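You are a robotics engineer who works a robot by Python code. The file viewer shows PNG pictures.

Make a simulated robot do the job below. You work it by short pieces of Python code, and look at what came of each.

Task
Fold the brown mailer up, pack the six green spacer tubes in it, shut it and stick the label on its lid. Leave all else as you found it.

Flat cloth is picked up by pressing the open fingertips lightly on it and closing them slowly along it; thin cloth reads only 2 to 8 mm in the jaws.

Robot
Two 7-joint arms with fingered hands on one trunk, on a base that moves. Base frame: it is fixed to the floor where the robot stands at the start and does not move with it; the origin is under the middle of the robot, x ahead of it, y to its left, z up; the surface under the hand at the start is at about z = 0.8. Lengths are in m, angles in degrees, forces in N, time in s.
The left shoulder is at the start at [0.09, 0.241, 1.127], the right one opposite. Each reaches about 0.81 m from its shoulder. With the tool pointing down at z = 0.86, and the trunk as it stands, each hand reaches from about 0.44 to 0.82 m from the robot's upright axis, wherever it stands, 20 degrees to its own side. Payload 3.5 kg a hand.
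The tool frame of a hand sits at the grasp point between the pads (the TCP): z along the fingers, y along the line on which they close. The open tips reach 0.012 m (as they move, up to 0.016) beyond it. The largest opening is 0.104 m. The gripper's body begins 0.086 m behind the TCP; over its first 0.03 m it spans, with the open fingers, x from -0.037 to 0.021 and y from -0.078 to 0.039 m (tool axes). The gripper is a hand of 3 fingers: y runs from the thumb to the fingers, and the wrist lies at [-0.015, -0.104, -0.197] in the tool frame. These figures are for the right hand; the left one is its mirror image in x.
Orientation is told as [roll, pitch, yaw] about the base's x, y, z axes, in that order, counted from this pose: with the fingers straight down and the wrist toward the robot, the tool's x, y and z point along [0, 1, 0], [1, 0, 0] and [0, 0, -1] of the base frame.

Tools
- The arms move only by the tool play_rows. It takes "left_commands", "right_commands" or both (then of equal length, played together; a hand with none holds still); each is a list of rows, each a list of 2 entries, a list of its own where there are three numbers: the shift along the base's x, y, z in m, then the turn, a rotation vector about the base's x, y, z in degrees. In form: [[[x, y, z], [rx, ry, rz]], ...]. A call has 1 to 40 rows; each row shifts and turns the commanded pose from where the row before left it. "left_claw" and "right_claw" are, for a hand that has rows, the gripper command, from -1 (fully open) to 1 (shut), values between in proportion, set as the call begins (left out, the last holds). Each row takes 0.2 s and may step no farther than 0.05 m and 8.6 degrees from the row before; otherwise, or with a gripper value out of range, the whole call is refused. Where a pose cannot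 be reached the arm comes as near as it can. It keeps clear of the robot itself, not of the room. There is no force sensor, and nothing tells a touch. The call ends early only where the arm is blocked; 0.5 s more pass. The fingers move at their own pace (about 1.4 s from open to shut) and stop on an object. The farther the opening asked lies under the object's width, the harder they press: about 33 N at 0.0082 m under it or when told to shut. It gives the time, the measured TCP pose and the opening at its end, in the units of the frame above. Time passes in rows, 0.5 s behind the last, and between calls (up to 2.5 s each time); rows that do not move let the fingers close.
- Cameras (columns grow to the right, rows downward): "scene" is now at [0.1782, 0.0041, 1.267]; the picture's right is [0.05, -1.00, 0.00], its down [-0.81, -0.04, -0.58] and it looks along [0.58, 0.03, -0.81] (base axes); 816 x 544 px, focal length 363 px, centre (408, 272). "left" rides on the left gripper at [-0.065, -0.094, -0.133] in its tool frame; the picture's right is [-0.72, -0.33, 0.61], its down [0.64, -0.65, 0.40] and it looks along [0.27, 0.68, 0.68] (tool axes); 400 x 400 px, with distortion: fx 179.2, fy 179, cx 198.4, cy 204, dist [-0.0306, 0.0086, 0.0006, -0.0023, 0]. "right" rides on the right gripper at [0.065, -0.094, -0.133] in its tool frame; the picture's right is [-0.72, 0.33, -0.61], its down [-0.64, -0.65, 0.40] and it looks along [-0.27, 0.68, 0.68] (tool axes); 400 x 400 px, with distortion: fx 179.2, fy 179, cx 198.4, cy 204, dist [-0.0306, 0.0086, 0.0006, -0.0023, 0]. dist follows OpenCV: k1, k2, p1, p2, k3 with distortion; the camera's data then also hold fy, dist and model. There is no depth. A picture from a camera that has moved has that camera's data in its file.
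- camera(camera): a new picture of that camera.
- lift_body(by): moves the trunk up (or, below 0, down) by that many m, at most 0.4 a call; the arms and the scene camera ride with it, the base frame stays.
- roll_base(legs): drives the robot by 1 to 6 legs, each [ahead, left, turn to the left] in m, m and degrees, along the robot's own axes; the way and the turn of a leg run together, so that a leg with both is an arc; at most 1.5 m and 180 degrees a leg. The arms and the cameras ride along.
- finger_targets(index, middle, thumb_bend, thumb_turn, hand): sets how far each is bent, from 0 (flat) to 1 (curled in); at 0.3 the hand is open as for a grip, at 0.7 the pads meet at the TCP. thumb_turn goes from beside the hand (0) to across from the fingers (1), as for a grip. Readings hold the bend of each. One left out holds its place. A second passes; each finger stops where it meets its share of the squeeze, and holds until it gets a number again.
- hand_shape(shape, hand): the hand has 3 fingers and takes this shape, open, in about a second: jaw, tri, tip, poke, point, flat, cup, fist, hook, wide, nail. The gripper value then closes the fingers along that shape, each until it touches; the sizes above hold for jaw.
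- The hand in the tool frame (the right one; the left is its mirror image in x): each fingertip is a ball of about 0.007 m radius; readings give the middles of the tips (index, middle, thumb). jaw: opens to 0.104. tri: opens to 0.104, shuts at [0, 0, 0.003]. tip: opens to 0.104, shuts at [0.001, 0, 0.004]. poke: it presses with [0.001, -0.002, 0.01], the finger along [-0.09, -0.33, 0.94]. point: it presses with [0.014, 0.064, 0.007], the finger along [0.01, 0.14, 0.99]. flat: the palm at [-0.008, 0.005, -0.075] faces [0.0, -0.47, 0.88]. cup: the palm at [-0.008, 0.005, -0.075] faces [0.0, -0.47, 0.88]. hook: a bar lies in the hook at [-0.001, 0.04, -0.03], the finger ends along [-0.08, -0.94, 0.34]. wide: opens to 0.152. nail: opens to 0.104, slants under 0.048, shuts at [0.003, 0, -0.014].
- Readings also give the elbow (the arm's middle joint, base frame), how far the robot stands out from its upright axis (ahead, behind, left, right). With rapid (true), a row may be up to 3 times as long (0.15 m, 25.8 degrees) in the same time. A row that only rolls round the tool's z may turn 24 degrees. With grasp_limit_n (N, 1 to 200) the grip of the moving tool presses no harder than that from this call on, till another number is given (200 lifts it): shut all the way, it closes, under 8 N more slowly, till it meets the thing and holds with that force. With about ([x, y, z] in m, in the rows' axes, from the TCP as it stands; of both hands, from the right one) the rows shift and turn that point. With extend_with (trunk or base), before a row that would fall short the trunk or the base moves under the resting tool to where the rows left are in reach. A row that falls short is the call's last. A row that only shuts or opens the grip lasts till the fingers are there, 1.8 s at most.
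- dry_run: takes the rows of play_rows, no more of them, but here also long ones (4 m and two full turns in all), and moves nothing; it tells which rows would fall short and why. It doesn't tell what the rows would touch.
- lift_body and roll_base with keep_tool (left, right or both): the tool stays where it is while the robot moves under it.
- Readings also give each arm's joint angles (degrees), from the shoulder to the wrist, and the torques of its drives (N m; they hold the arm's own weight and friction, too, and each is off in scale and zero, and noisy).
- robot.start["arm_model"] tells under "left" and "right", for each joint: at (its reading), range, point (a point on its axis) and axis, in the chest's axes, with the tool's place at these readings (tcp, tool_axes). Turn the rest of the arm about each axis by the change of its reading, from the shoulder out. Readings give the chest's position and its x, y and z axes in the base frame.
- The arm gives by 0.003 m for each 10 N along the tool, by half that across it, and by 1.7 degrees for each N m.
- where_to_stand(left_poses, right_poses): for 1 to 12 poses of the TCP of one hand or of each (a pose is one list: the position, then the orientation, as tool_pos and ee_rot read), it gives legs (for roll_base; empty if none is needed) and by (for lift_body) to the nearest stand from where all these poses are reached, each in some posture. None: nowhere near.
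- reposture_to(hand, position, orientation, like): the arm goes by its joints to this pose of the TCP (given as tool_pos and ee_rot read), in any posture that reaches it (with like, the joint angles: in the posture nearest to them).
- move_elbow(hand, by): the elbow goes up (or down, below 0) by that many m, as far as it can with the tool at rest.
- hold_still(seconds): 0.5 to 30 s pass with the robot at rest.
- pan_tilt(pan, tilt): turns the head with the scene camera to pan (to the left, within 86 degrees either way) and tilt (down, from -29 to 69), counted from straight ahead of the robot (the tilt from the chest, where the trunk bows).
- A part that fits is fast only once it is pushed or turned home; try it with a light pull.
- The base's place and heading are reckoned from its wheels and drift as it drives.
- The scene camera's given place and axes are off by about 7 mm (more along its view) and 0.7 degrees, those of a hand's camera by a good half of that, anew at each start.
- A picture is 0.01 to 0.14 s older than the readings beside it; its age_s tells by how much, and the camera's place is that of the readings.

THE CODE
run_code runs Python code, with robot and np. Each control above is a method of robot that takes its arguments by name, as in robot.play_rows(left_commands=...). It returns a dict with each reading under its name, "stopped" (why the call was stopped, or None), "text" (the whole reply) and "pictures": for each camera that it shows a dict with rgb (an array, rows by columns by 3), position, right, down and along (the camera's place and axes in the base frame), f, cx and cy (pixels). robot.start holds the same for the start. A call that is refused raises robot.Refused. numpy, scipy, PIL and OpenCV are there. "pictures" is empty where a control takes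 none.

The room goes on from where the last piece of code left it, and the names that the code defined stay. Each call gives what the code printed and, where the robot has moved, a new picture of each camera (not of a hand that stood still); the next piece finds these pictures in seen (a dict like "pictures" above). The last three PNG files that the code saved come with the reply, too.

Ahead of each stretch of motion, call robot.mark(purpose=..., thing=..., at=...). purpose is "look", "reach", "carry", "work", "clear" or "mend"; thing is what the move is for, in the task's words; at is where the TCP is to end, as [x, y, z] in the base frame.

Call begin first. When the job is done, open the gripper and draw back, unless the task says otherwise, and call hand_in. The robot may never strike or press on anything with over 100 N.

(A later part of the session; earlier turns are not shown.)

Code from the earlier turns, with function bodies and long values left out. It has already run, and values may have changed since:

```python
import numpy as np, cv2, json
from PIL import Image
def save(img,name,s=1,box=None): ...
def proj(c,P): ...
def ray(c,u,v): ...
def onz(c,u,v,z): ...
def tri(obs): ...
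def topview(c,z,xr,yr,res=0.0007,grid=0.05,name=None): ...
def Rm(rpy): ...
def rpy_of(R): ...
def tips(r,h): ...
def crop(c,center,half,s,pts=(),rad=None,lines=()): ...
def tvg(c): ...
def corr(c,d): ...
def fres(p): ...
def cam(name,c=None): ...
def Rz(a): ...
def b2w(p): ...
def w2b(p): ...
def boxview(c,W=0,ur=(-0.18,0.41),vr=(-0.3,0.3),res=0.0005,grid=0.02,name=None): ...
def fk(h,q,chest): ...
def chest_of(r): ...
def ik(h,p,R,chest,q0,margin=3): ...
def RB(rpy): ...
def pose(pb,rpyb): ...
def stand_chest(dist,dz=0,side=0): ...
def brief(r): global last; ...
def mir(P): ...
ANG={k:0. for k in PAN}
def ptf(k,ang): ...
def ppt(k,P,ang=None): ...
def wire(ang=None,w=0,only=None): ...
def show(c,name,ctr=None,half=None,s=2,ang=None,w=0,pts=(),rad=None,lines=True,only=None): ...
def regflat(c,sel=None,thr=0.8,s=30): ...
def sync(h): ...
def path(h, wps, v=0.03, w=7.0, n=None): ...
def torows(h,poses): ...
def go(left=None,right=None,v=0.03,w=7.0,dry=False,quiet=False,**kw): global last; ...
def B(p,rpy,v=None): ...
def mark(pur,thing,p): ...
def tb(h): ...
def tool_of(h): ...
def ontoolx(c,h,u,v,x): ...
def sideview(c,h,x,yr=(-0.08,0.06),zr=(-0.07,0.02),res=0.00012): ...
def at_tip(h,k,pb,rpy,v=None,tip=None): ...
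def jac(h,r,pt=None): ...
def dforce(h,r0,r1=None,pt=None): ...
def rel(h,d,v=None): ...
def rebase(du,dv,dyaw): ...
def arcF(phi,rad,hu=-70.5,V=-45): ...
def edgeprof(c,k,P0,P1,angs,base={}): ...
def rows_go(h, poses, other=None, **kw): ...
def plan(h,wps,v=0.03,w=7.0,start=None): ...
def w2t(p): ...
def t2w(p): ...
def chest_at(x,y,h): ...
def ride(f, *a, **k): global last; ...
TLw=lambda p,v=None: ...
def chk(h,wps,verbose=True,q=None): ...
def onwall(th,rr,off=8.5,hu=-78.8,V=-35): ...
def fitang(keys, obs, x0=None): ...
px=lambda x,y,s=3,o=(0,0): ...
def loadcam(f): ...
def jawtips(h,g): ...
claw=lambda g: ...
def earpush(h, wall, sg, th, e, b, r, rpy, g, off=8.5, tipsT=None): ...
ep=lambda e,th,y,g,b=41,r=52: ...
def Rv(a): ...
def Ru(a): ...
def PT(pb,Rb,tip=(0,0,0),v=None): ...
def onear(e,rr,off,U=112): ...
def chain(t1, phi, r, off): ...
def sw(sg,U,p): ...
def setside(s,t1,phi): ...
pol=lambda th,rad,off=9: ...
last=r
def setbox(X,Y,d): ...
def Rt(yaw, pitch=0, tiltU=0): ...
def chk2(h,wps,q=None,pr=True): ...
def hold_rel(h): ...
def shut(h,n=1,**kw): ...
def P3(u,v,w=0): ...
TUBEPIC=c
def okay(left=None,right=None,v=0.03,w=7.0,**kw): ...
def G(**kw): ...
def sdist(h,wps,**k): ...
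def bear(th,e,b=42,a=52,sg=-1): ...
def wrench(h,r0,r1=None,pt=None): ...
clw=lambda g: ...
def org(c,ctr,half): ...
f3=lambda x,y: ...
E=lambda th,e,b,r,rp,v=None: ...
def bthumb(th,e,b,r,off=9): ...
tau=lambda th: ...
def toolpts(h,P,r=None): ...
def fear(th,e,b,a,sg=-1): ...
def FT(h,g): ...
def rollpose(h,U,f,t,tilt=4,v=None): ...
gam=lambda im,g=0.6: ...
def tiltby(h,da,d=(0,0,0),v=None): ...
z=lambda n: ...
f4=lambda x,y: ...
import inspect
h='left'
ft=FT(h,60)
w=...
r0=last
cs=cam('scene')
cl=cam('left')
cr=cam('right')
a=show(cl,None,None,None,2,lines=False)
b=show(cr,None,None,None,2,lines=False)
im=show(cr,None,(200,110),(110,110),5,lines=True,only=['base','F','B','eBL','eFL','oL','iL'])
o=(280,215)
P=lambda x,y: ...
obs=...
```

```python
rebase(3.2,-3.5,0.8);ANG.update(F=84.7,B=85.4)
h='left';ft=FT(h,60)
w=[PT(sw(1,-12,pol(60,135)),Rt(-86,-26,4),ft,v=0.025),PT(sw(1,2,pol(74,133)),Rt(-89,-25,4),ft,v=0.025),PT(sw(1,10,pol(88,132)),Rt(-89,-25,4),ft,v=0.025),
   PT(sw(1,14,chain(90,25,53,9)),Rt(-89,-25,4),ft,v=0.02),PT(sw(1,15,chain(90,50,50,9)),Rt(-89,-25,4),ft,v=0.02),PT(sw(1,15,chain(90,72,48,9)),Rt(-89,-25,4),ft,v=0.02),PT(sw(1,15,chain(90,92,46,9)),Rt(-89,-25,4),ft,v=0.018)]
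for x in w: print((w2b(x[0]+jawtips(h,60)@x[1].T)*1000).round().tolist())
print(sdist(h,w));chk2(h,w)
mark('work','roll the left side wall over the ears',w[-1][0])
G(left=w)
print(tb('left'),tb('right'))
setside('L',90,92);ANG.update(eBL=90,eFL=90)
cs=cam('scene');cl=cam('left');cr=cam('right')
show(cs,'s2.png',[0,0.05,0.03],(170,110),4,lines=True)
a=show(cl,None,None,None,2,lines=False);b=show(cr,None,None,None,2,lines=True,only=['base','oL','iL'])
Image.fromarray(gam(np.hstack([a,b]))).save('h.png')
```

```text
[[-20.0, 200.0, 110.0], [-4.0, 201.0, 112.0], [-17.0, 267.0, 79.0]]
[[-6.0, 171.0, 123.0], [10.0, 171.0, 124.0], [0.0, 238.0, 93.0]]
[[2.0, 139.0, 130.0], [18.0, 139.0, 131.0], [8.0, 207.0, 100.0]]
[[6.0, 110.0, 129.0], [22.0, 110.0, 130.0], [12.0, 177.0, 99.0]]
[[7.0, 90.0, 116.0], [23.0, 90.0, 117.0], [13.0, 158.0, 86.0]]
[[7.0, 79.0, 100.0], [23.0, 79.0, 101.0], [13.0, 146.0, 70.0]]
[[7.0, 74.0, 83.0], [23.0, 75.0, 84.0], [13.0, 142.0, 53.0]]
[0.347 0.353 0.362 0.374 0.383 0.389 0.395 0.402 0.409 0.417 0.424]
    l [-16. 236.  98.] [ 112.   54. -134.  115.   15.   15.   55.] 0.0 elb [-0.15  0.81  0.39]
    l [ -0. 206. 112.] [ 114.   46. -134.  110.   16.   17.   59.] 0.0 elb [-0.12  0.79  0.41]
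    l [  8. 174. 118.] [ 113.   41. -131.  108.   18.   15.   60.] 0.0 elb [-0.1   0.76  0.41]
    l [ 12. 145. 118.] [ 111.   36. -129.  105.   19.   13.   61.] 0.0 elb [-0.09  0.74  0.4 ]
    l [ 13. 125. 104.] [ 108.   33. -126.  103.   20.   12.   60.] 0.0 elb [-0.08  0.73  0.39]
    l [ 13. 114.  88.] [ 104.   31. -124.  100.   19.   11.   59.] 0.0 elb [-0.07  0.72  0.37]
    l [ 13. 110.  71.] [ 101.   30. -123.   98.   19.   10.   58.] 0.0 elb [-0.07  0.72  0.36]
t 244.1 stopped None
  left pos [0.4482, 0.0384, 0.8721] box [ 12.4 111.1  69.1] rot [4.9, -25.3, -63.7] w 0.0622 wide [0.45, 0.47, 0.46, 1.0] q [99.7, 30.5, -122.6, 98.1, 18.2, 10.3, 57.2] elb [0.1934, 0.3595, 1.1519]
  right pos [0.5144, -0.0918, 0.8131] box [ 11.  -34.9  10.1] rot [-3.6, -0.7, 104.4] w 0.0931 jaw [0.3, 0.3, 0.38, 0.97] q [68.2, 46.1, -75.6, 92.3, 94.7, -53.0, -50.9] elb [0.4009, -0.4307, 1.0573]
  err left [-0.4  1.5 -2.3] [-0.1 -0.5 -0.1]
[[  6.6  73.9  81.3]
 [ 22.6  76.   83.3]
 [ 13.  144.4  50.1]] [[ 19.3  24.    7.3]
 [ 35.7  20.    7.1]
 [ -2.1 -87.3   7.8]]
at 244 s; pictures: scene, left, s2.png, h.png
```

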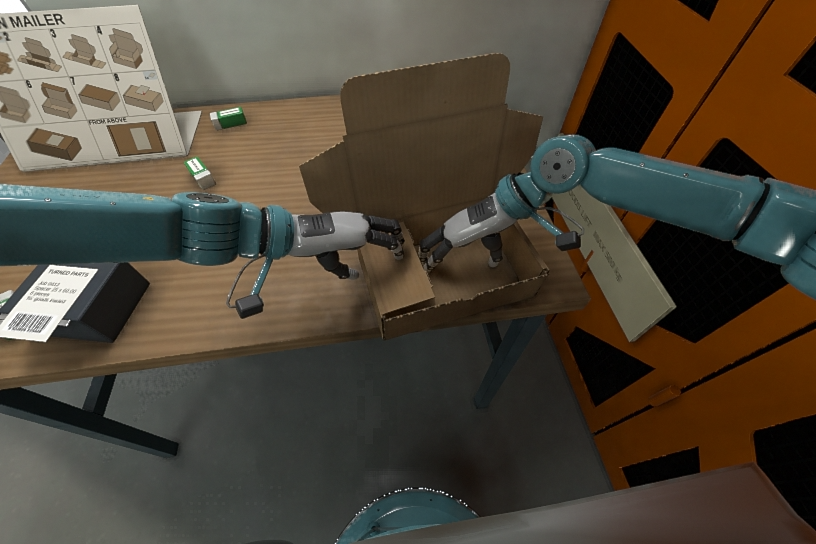

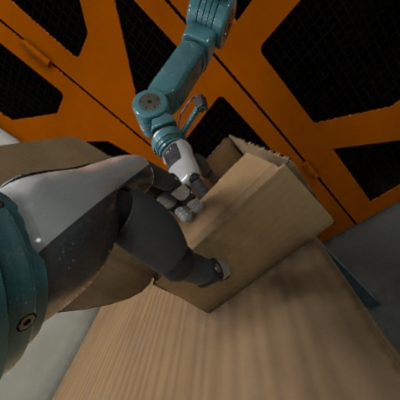

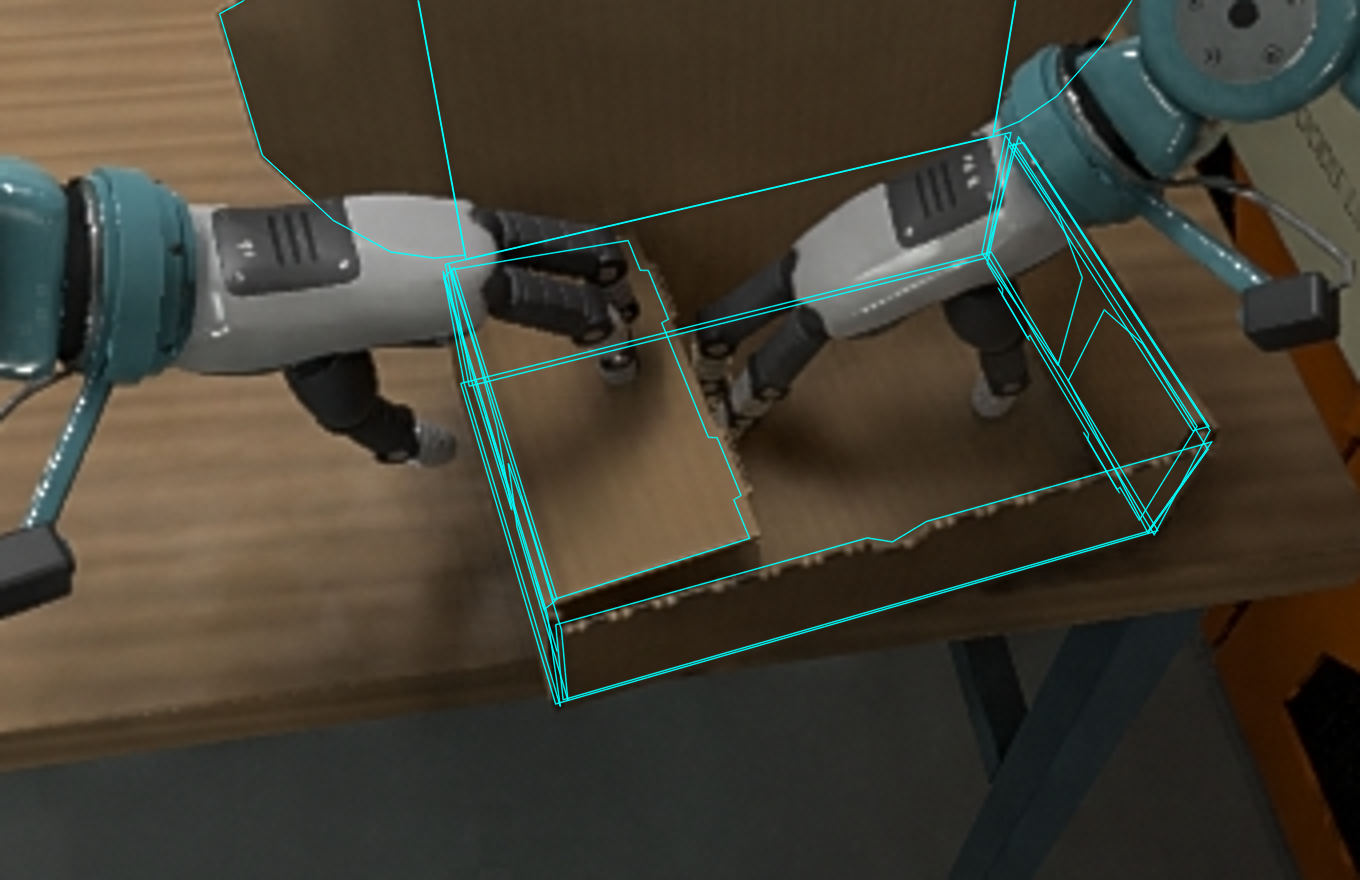

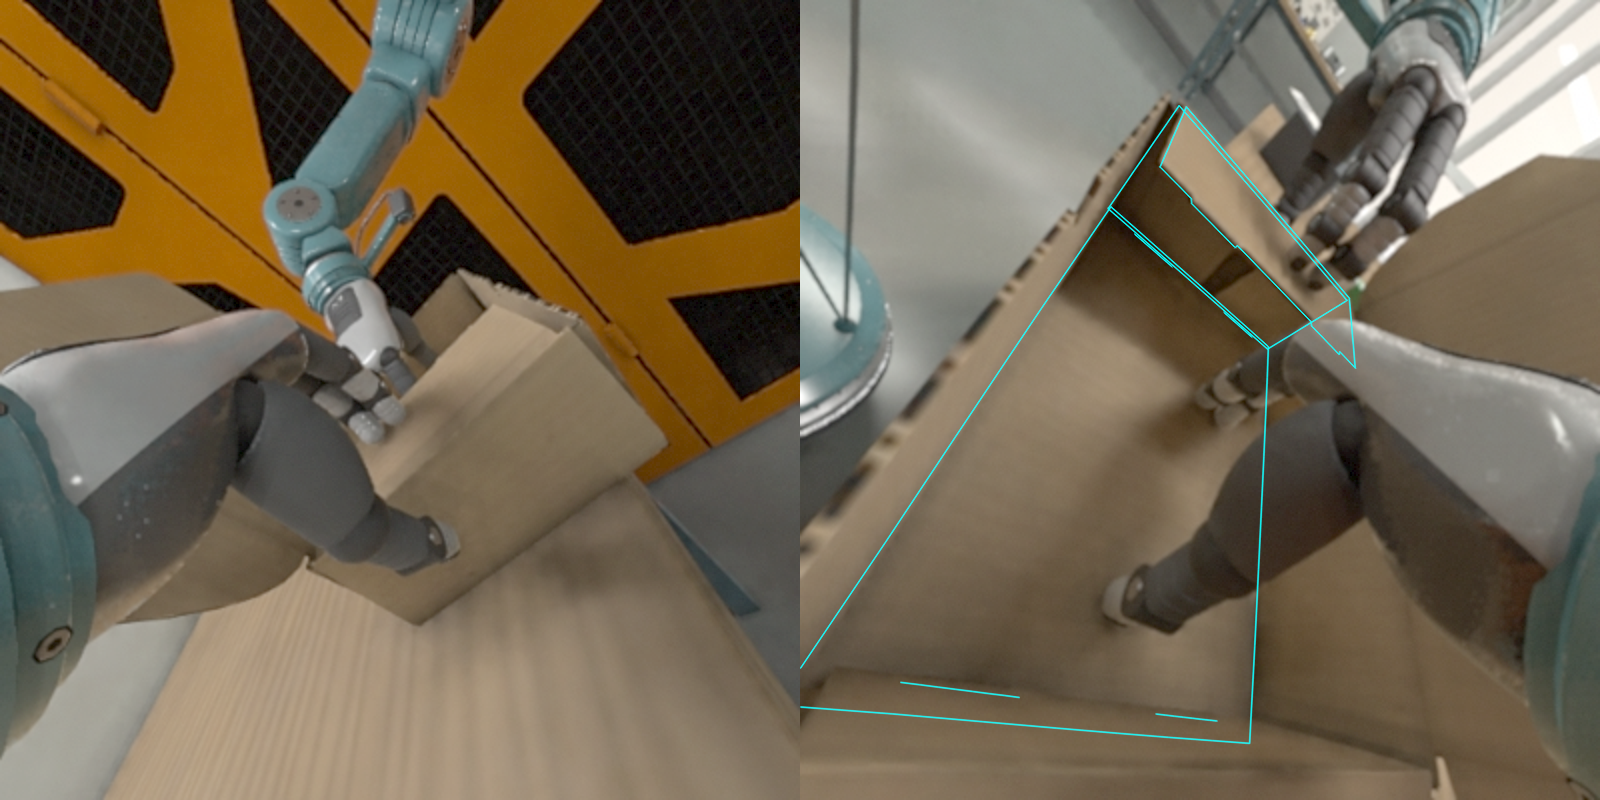

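```python
h='left'
a1,g1=rollpose(h,17,chain(90,108,45,9),(13,52),10,0.012)
a2,g2=rollpose(h,20,chain(90,123,44,9),(14,50),20,0.012)
a3,g3=rollpose(h,27,chain(90,149,43,9),(13,42),35,0.01)
a4,g4=rollpose(h,35,(-17.5,35),(9.5,35),46,0.008)
print(g1,g2,g3,g4);print(sdist(h,[a1,a2,a3,a4]));chk2(h,[a1,a2,a3,a4])
mark('work','fold the left inner wall down inside',a4[0])
G(left=[a1,a2],left_claw=clw(g2),w=6);print(tb('left'))
G(left=[a3],left_claw=clw(g3),w=6);print(tb('left'))
G(left=[a4],left_claw=clw(g4+2),w=4);print(tb('left'),tb('right'))
setside('L',90,178)
cs=cam('scene');cl=cam('left');cr=cam('right')
show(cs,'s2.png',[0,0.05,0.03],(170,110),4,lines=False)
a=show(cr,None,(215,115),(80,80),5,lines=False);b=show(cr,None,(215,115),(80,80),5,lines=True,only=['base','oL','iL'])
Image.fromarray(gam(np.hstack([a,b]))).save('h.png')
```

```text
52.44055717046564 48.16451242213147 35.228600284119544 13.0
[0.424 0.416 0.408 0.398 0.389 0.38  0.375 0.369 0.366]
    l [ 15. 107.  64.] [ 108.   24. -129.  101.   20.    0.   59.] 0.0 elb [-0.06  0.69  0.39]
    l [ 18. 109.  57.] [ 111.   20. -131.  107.   19.  -16.   58.] 0.0 elb [-0.05  0.67  0.41]
    l [ 24. 114.  44.] [ 109.   14. -132.  112.   13.  -39.   57.] 0.0 elb [-0.04  0.64  0.4 ]
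    l [ 32. 121.  37.] [ 103.   15. -133.  114.   -1.  -51.   57.] 0.0 elb [-0.04  0.64  0.37]
t 246.1 stopped None
  left pos [0.4543, 0.0404, 0.8598] box [ 18.7 110.1  56.8] rot [20.6, -7.6, -64.3] w 0.0476 wide [0.5, 0.52, 0.51, 1.0] q [110.2, 19.8, -130.9, 106.9, 18.2, -16.1, 57.7] elb [0.2248, 0.3148, 1.2021]
  right pos [0.5146, -0.0923, 0.8132] box [ 11.  -35.5  10.2] rot [-3.5, -0.7, 104.3] w 0.0933 jaw [0.3, 0.3, 0.38, 0.97] q [68.1, 46.2, -75.6, 92.3, 94.8, -52.9, -50.9] elb [0.4009, -0.4307, 1.0573]
  err left [ 0.8  0.9 -0.3] [ 0.2 -0.4 -0. ]
[[ 13.4  77.1  53.7]
 [ 30.2  78.8  61.1]
 [ 21.1 142.5  49.8]]
t 247.3 stopped None
  left pos [0.4562, 0.0456, 0.8451] box [ 22.8 113.8  42.1] rot [35.3, -0.2, -61.2] w 0.0374 wide [0.54, 0.57, 0.58, 1.0] q [106.1, 15.7, -129.3, 112.2, 13.4, -40.9, 53.3] elb [0.2369, 0.296, 1.1824]
  right pos [0.5117, -0.0905, 0.8118] box [  9.2 -32.5   8.8] rot [-3.3, -0.5, 104.6] w 0.0938 jaw [0.3, 0.28, 0.38, 0.97] q [69.5, 46.2, -77.4, 92.3, 95.3, -52.3, -50.7] elb [0.4034, -0.4305, 1.0598]
  err left [-1.4 -0.  -1.8] [-0.2 -0.5 -0.1]
[[ 21.2  85.6  35.3]
 [ 34.   90.4  46.9]
 [ 23.2 135.5  40.6]]
t 248.5 stopped None
  left pos [0.4588, 0.0551, 0.838] box [ 29.5 121.   35. ] rot [46.2, -0.6, -62.1] w 0.023 wide [0.61, 0.63, 0.63, 1.0] q [98.3, 18.2, -127.5, 113.9, 0.0, -51.6, 49.7] elb [0.2339, 0.3063, 1.1464]
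  right pos [0.5122, -0.0892, 0.8113] box [ 10.3 -31.6   8.3] rot [-3.4, -0.7, 104.6] w 0.094 jaw [0.3, 0.29, 0.38, 0.97] q [69.4, 46.1, -77.4, 92.3, 95.4, -52.2, -50.8] elb [0.4068, -0.4315, 1.0606]
  err left [-2.3 -0.4 -1.7] [ 0.2 -0.1 -0.3]
[[ 28.8 101.6  28.5]
 [ 38.5 104.1  40.6]
 [ 29.7 134.4  33.5]] [[ 18.3  27.3   5.5]
 [ 34.2  26.3   6.8]
 [ -2.8 -86.9   6.8]]
at 249 s; pictures: scene, left, s2.png, h.png
```

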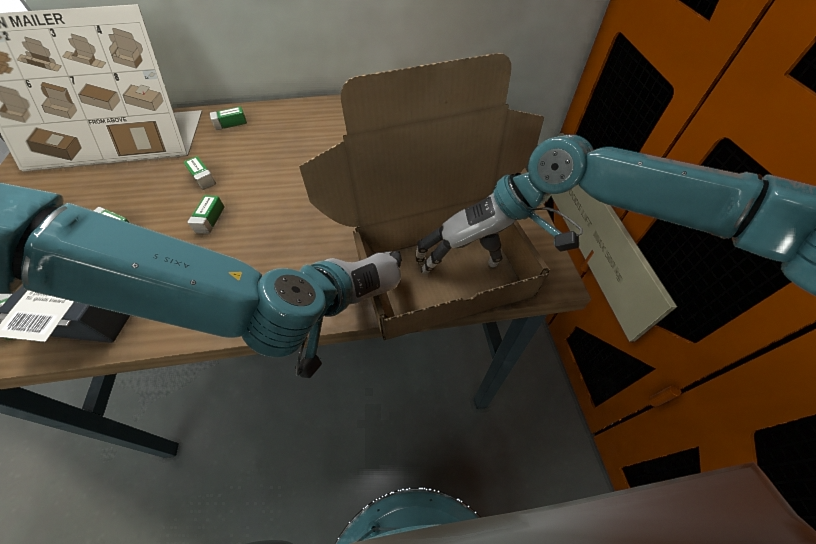

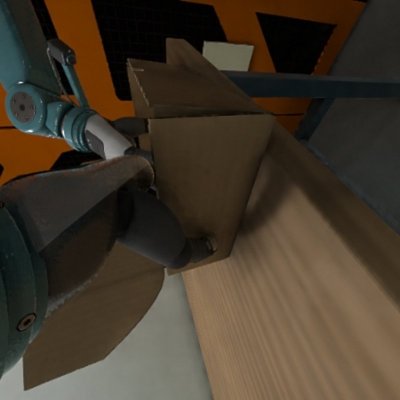

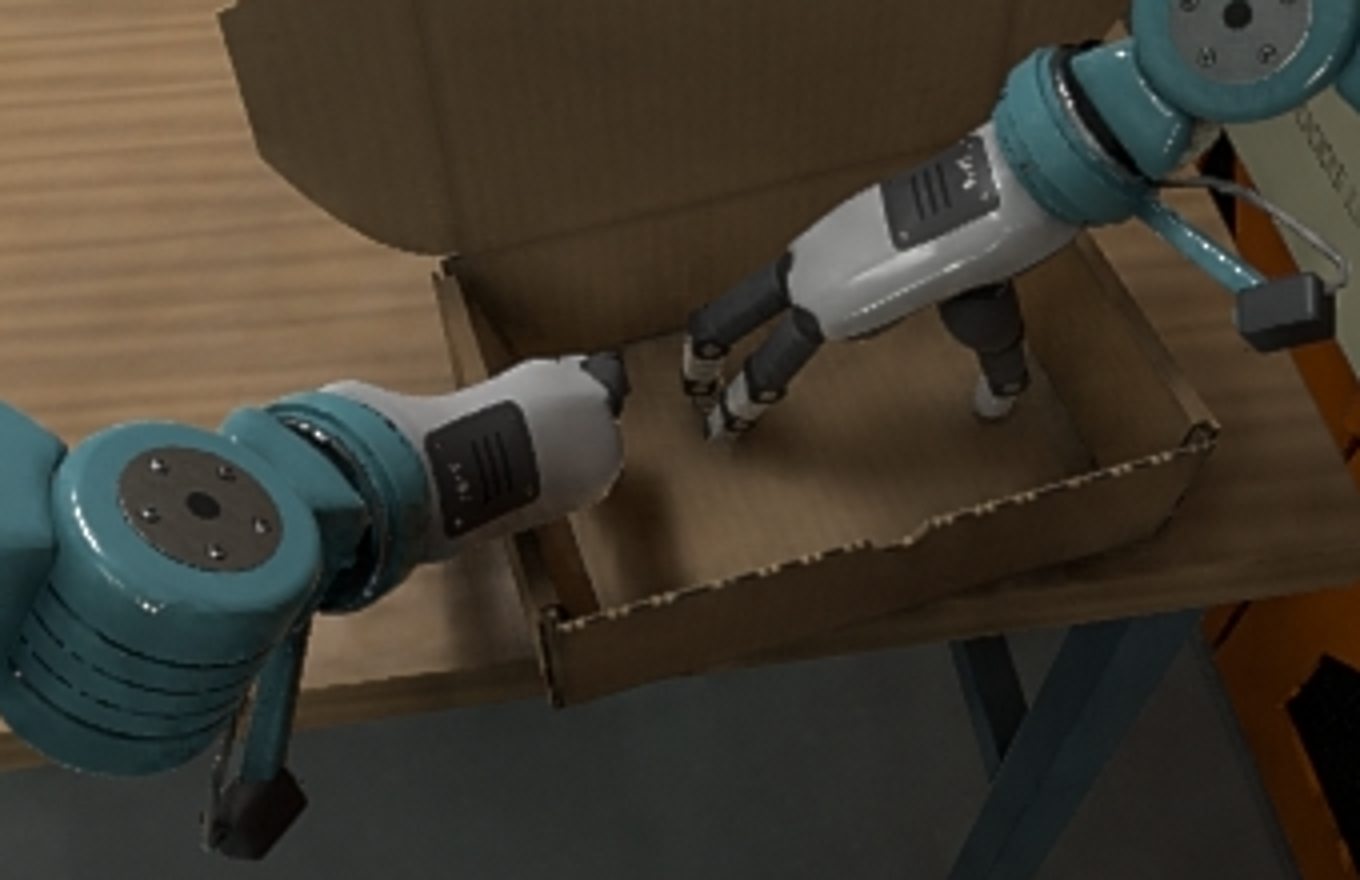

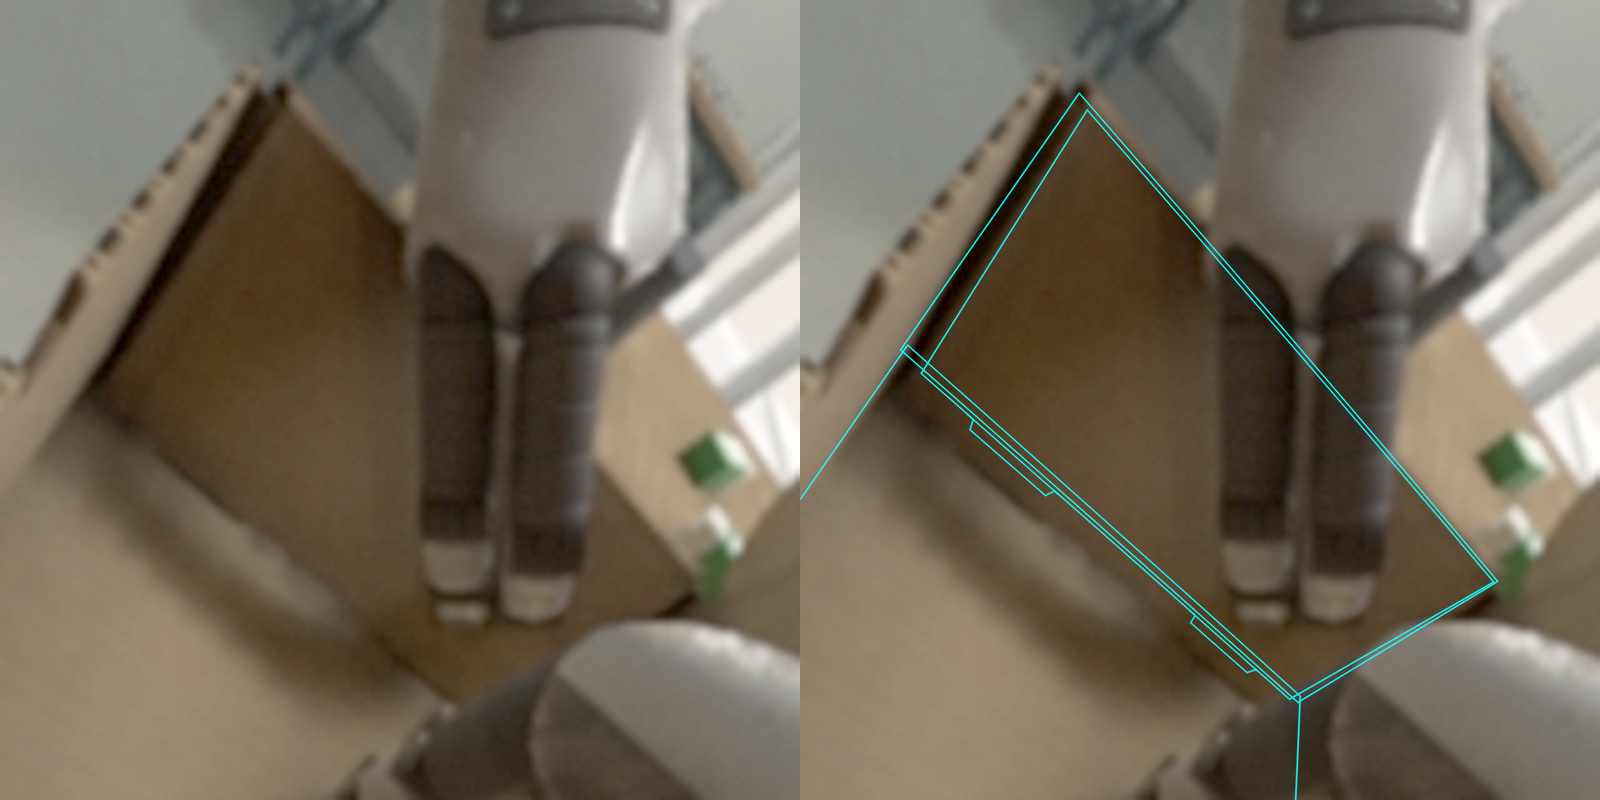

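```python
h='left';r0=last
x=PT((33,122.5,19),Rt(-89,0,46),v=0.006)
mark('work','press the left inner wall out and down until its tabs click in',x[0])
G(left=[x],left_claw=1);print(tb('left'),wrench('left',r0))
shut('left',1);print(tb('left'),wrench('left',r0))
cs=cam('scene');cl=cam('left');cr=cam('right')
show(cs,'s2.png',[0,0.05,0.03],(170,110),4,lines=False)
a=show(cr,None,(215,115),(80,80),5,lines=False);b=show(cr,None,(215,115),(80,80),5,lines=True,only=['base','oL','iL'])
Image.fromarray(gam(np.hstack([a,b]))).save('h.png')
```

```text
t 250.3 stopped None
  left pos [0.4594, 0.0546, 0.8334] box [ 29.8 120.3  30.4] rot [47.4, -1.6, -61.9] w 0.0209 wide [0.64, 0.65, 0.63, 1.0] q [96.3, 18.4, -127.0, 112.9, -2.6, -52.2, 49.8] elb [0.2316, 0.3068, 1.1347]
  right pos [0.5103, -0.0893, 0.8131] box [  8.5 -30.8  10.1] rot [-3.7, -0.9, 104.4] w 0.0928 jaw [0.3, 0.29, 0.38, 0.97] q [69.2, 46.0, -77.4, 92.1, 95.5, -51.8, -51.0] elb [0.4058, -0.4308, 1.0571]
  err left [-3.2 -2.2 11.4] [-0.1 -1.7 -0. ]
[[ 29.1 103.5  25.2]
 [ 38.3 105.8  37.8]
 [ 31.5 132.1  30.9]] (array([  4.6,  -3.9, -25. ]), array([0.65, 0.67, 0.26]))
t 251.1 stopped None
  left pos [0.4594, 0.0539, 0.8324] box [ 29.4 119.7  29.4] rot [47.2, -1.4, -61.9] w 0.0205 wide [0.65, 0.66, 0.63, 1.0] q [96.3, 18.5, -127.1, 113.0, -2.7, -52.2, 49.8] elb [0.2316, 0.3091, 1.1358]
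  right pos [0.5107, -0.0891, 0.8134] box [  9.  -30.8  10.4] rot [-3.7, -1.1, 104.4] w 0.0927 jaw [0.3, 0.3, 0.38, 0.97] q [69.2, 46.0, -77.3, 92.2, 95.5, -51.6, -50.9] elb [0.4028, -0.4315, 1.0609]
[[ 29.4 103.8  26.5]
 [ 39.  106.1  36.8]
 [ 32.4 132.   30.8]] (array([  5.4,  -5.8, -23.8]), array([0.6 , 0.53, 0.35]))
at 252 s; pictures: scene, left, s2.png, h.png
```

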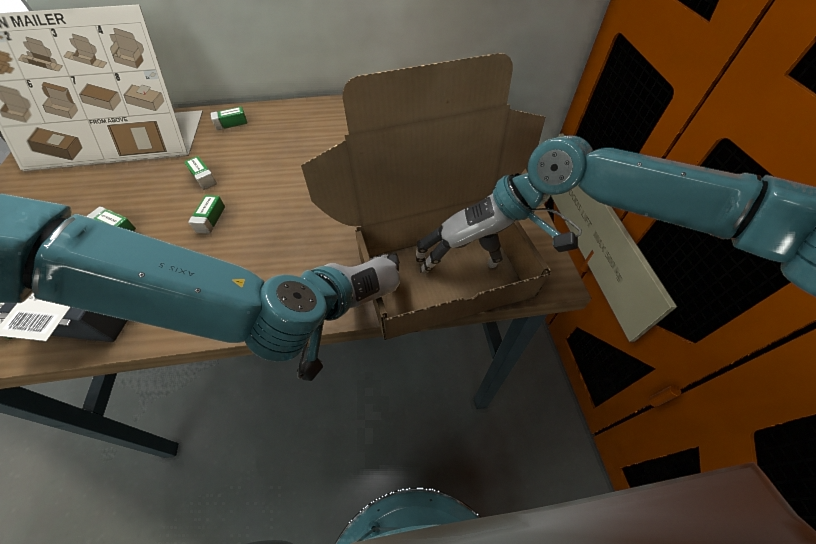

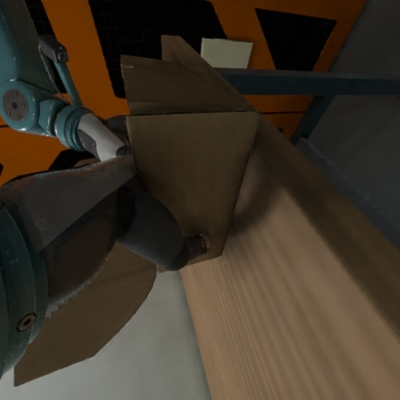

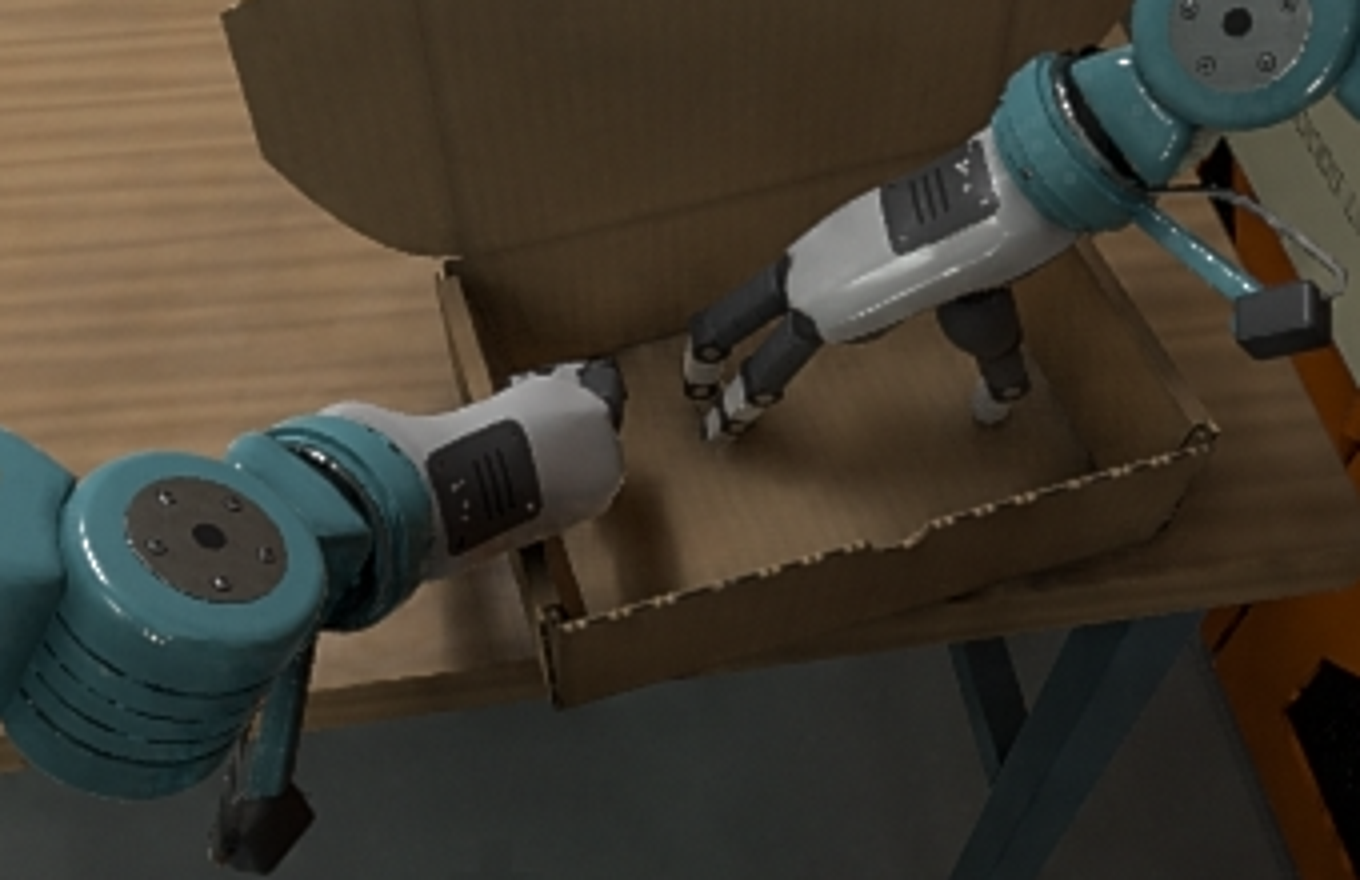

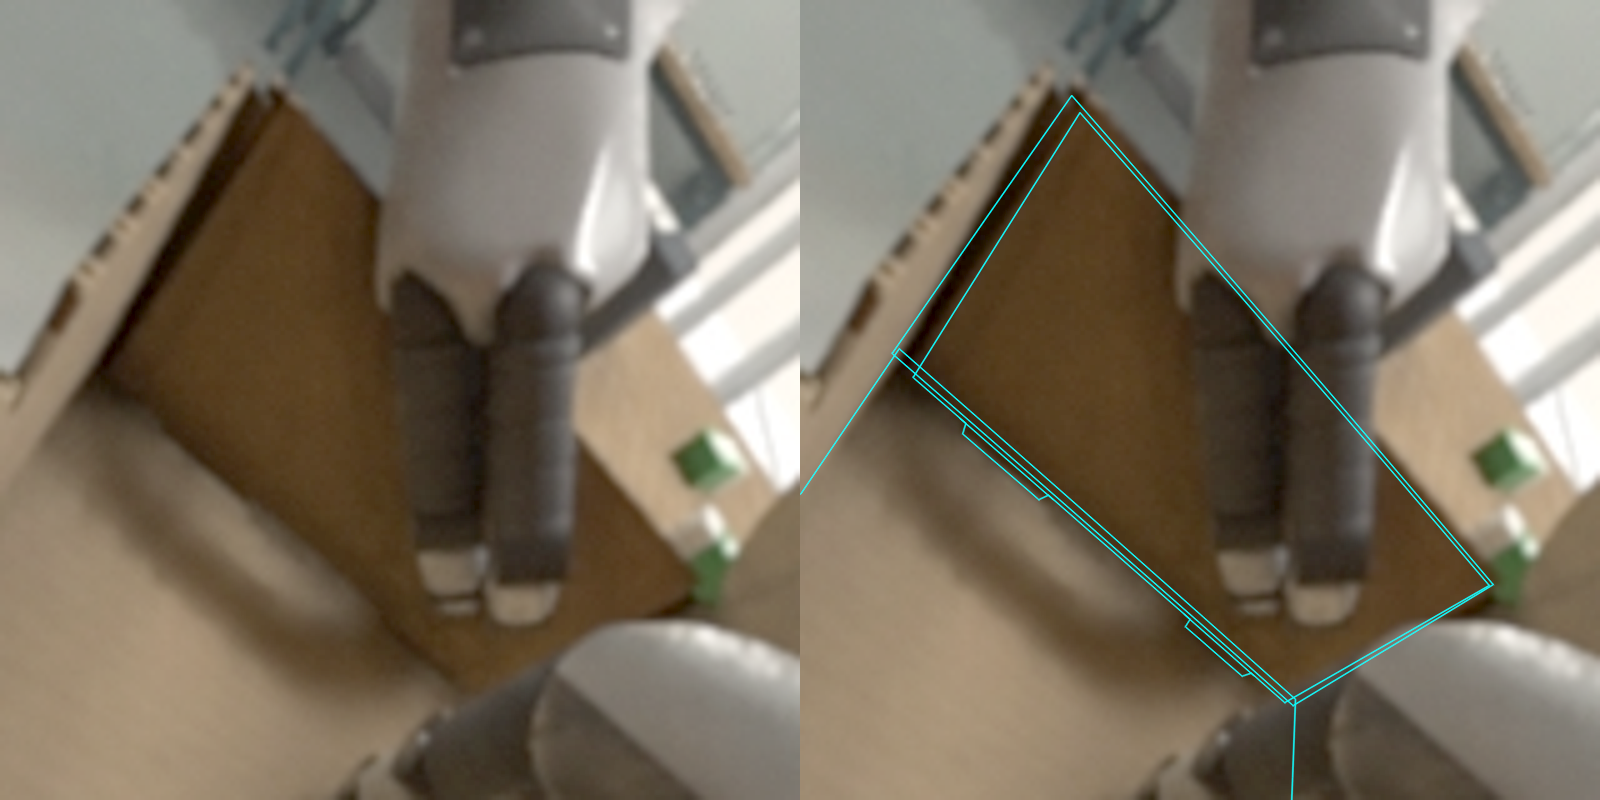

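```python
x=PT((33,123.5,26),Rt(-89,0,46),v=0.004)
G(left=[x],left_claw=1,grasp_limit_n=200);print(tb('left'),wrench('left',r0))
shut('left',1);print(tb('left'),wrench('left',r0))
cr=cam('right')
a=show(cr,None,(215,115),(80,80),5,lines=False);b=show(cr,None,(215,115),(80,80),5,lines=True,only=['base','oL','iL'])
Image.fromarray(gam(np.hstack([a,b]))).save('h.png')
```

```text
t 254.2 stopped None
  left pos [0.4584, 0.0575, 0.8283] box [ 30.2 123.4  25.3] rot [46.1, -0.5, -61.6] w 0.0166 wide [0.7, 0.69, 0.64, 1.0] q [96.7, 18.6, -127.3, 112.9, -1.1, -51.6, 49.4] elb [0.2318, 0.3105, 1.138]
  right pos [0.5106, -0.0882, 0.8133] box [  9.3 -30.   10.3] rot [-3.5, -1.1, 104.1] w 0.0927 jaw [0.3, 0.3, 0.38, 0.97] q [69.3, 46.1, -77.3, 92.6, 95.4, -51.7, -50.4] elb [0.4083, -0.4315, 1.0585]
  err left [-2.8 -0.1 -0.7] [0.2 0.  0.2]
[[ 29.  112.6  22.4]
 [ 39.5 113.   32.6]
 [ 31.2 130.3  27.9]] (array([ 2.4, -5.9, -6.6]), array([-0.14, -0.12,  0.01]))
t 254.7 stopped None
  left pos [0.4581, 0.0574, 0.8282] box [ 29.9 123.4  25.2] rot [46.2, -0.6, -61.7] w 0.0158 wide [0.7, 0.69, 0.64, 1.0] q [96.7, 18.6, -127.3, 112.9, -1.1, -51.5, 49.3] elb [0.2302, 0.3091, 1.1373]
  right pos [0.5106, -0.0883, 0.8133] box [  9.3 -30.1  10.3] rot [-3.5, -1.1, 104.1] w 0.0927 jaw [0.3, 0.3, 0.38, 0.97] q [69.3, 46.1, -77.3, 92.5, 95.4, -51.7, -50.5] elb [0.4083, -0.4315, 1.0585]
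[[ 29.8 113.2  23.2]
 [ 40.1 112.6  32.6]
 [ 30.9 130.3  27.8]] (array([ 3. , -6.4, -6. ]), array([0.21, 0.06, 0.2 ]))
at 255 s; pictures: scene, h.png
```

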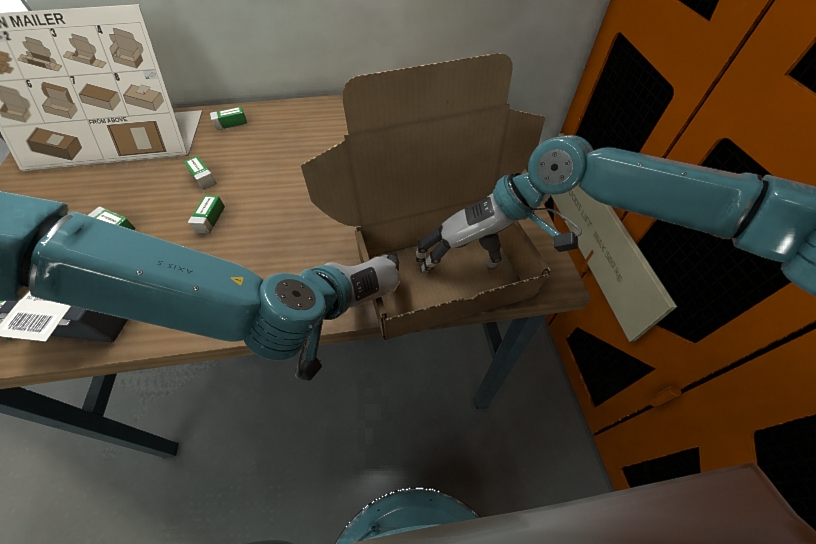

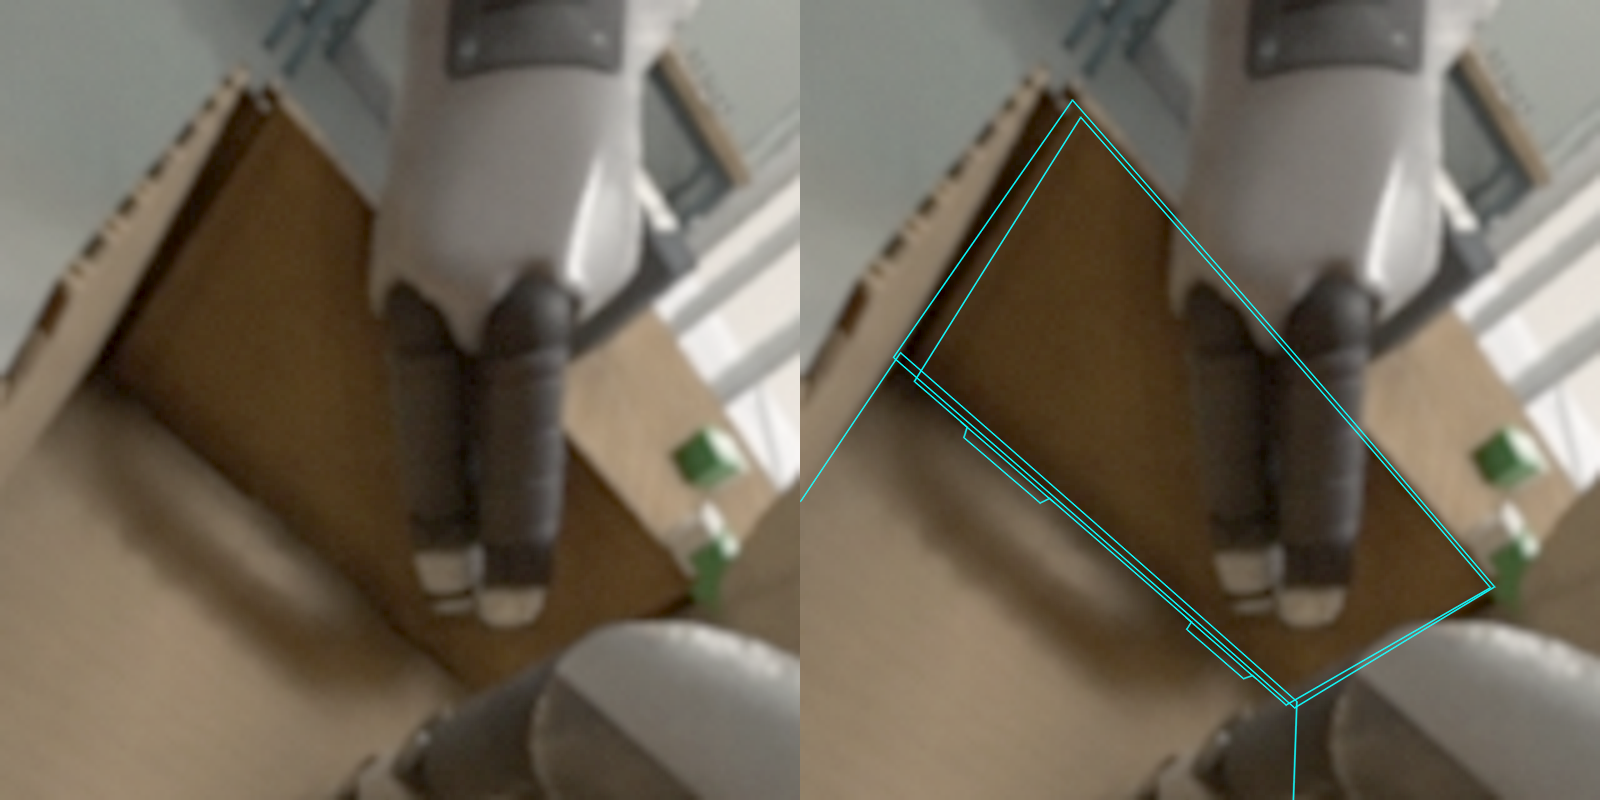

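```python
x=PT((32,124,19),Rt(-89,0,46),v=0.004)
G(left=[x]);print(tb('left'),wrench('left',r0))
cs=cam('scene');cl=cam('left');cr=cam('right')
show(cs,'s2.png',[0,0.05,0.03],(170,110),4,lines=False)
a=show(cr,None,(215,115),(80,80),5,lines=False);b=show(cl,None,(200,190),(100,100),4,lines=False)
Image.fromarray(gam(np.hstack([a,b]))).save('h.png')
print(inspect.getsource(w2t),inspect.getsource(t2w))
```

```text
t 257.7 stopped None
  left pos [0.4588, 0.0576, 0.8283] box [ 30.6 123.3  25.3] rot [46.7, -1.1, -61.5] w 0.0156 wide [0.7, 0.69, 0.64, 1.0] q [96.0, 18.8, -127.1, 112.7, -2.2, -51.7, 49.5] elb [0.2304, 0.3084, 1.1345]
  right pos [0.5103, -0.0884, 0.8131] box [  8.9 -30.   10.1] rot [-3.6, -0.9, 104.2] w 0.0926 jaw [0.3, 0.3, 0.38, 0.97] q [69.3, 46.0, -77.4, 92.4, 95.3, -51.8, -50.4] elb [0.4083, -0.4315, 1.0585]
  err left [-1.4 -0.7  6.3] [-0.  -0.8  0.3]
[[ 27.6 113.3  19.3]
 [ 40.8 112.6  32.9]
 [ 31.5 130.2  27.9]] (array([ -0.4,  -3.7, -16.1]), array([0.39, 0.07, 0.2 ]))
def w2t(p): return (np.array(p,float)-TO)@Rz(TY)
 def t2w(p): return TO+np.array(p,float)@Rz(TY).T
at 258 s; pictures: scene, s2.png, h.png
```

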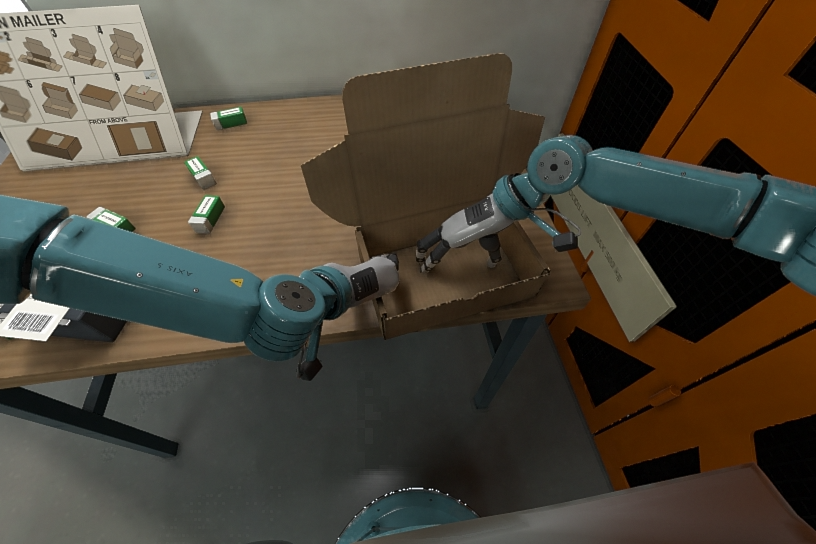

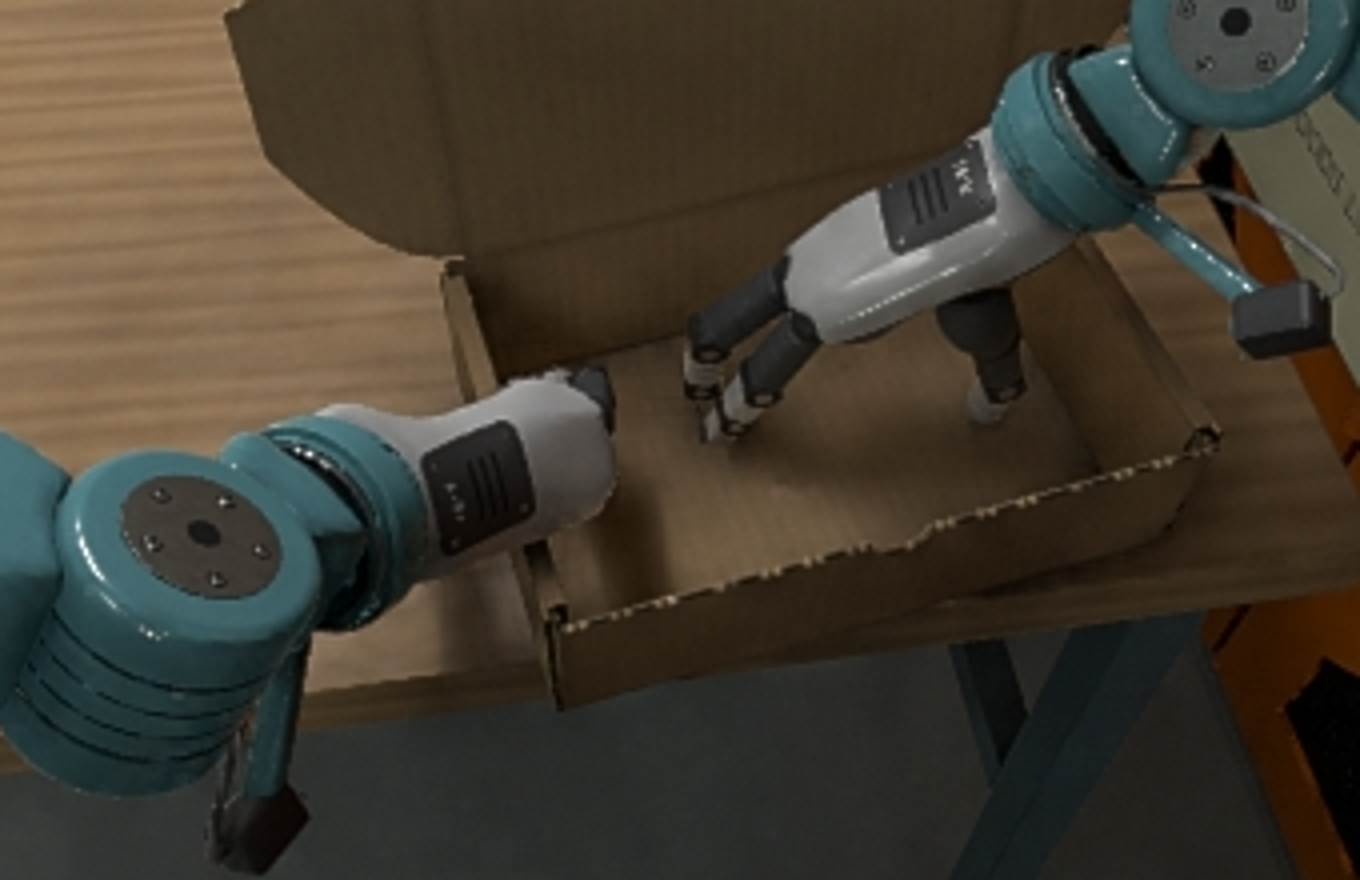

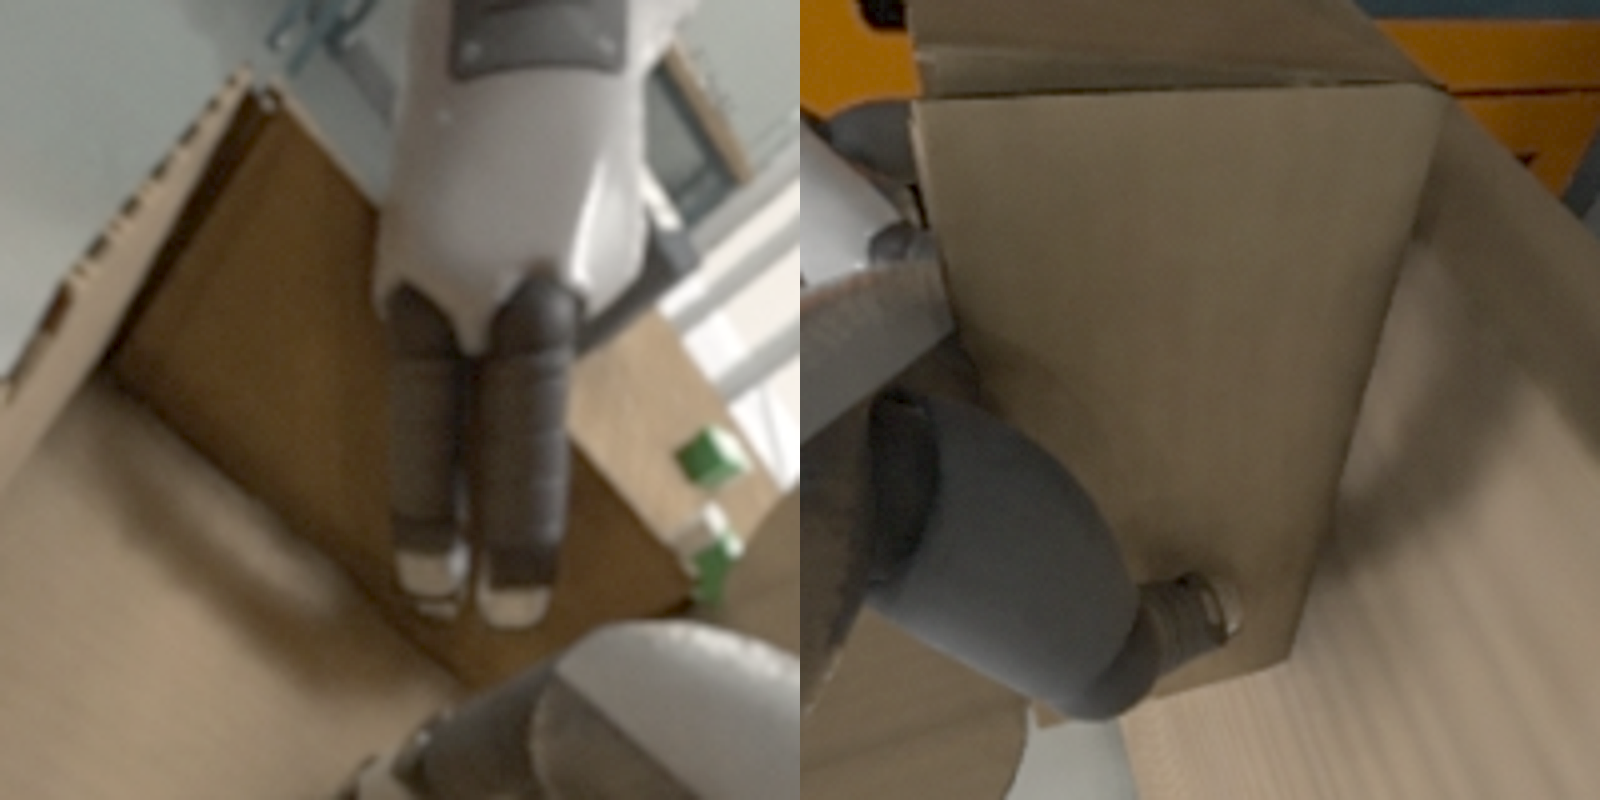

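```python
c=TUBEPIC;print(c['position'],c['along'],cs['position'],cs['along'])
ims=[];ORG=[]
for p in[(0.55,0.39),(0.65,0.45),(0.49,0.55),(0.85,0.50)]:
    q=proj(c,np.array([*p,0.815]))[0];q=q.round().astype(int);ORG.append((q[0]-36,q[1]-36))
    ims.append(crop(c,q,(36,36),10))
print(ORG)
Image.fromarray(np.vstack([np.hstack(ims[:2]),np.hstack(ims[2:])])).save('t.png')
Image.fromarray(c['rgb']).save('t0.png')
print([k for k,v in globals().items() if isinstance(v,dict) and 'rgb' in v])
```

```text
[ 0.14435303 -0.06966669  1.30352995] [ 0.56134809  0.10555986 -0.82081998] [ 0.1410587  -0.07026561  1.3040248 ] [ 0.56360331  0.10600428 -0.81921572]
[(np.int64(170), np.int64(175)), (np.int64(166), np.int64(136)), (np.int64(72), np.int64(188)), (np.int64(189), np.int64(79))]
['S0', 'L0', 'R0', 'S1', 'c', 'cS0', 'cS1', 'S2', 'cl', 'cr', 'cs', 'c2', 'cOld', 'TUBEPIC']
at 258 s; pictures: t.png, t0.png
```

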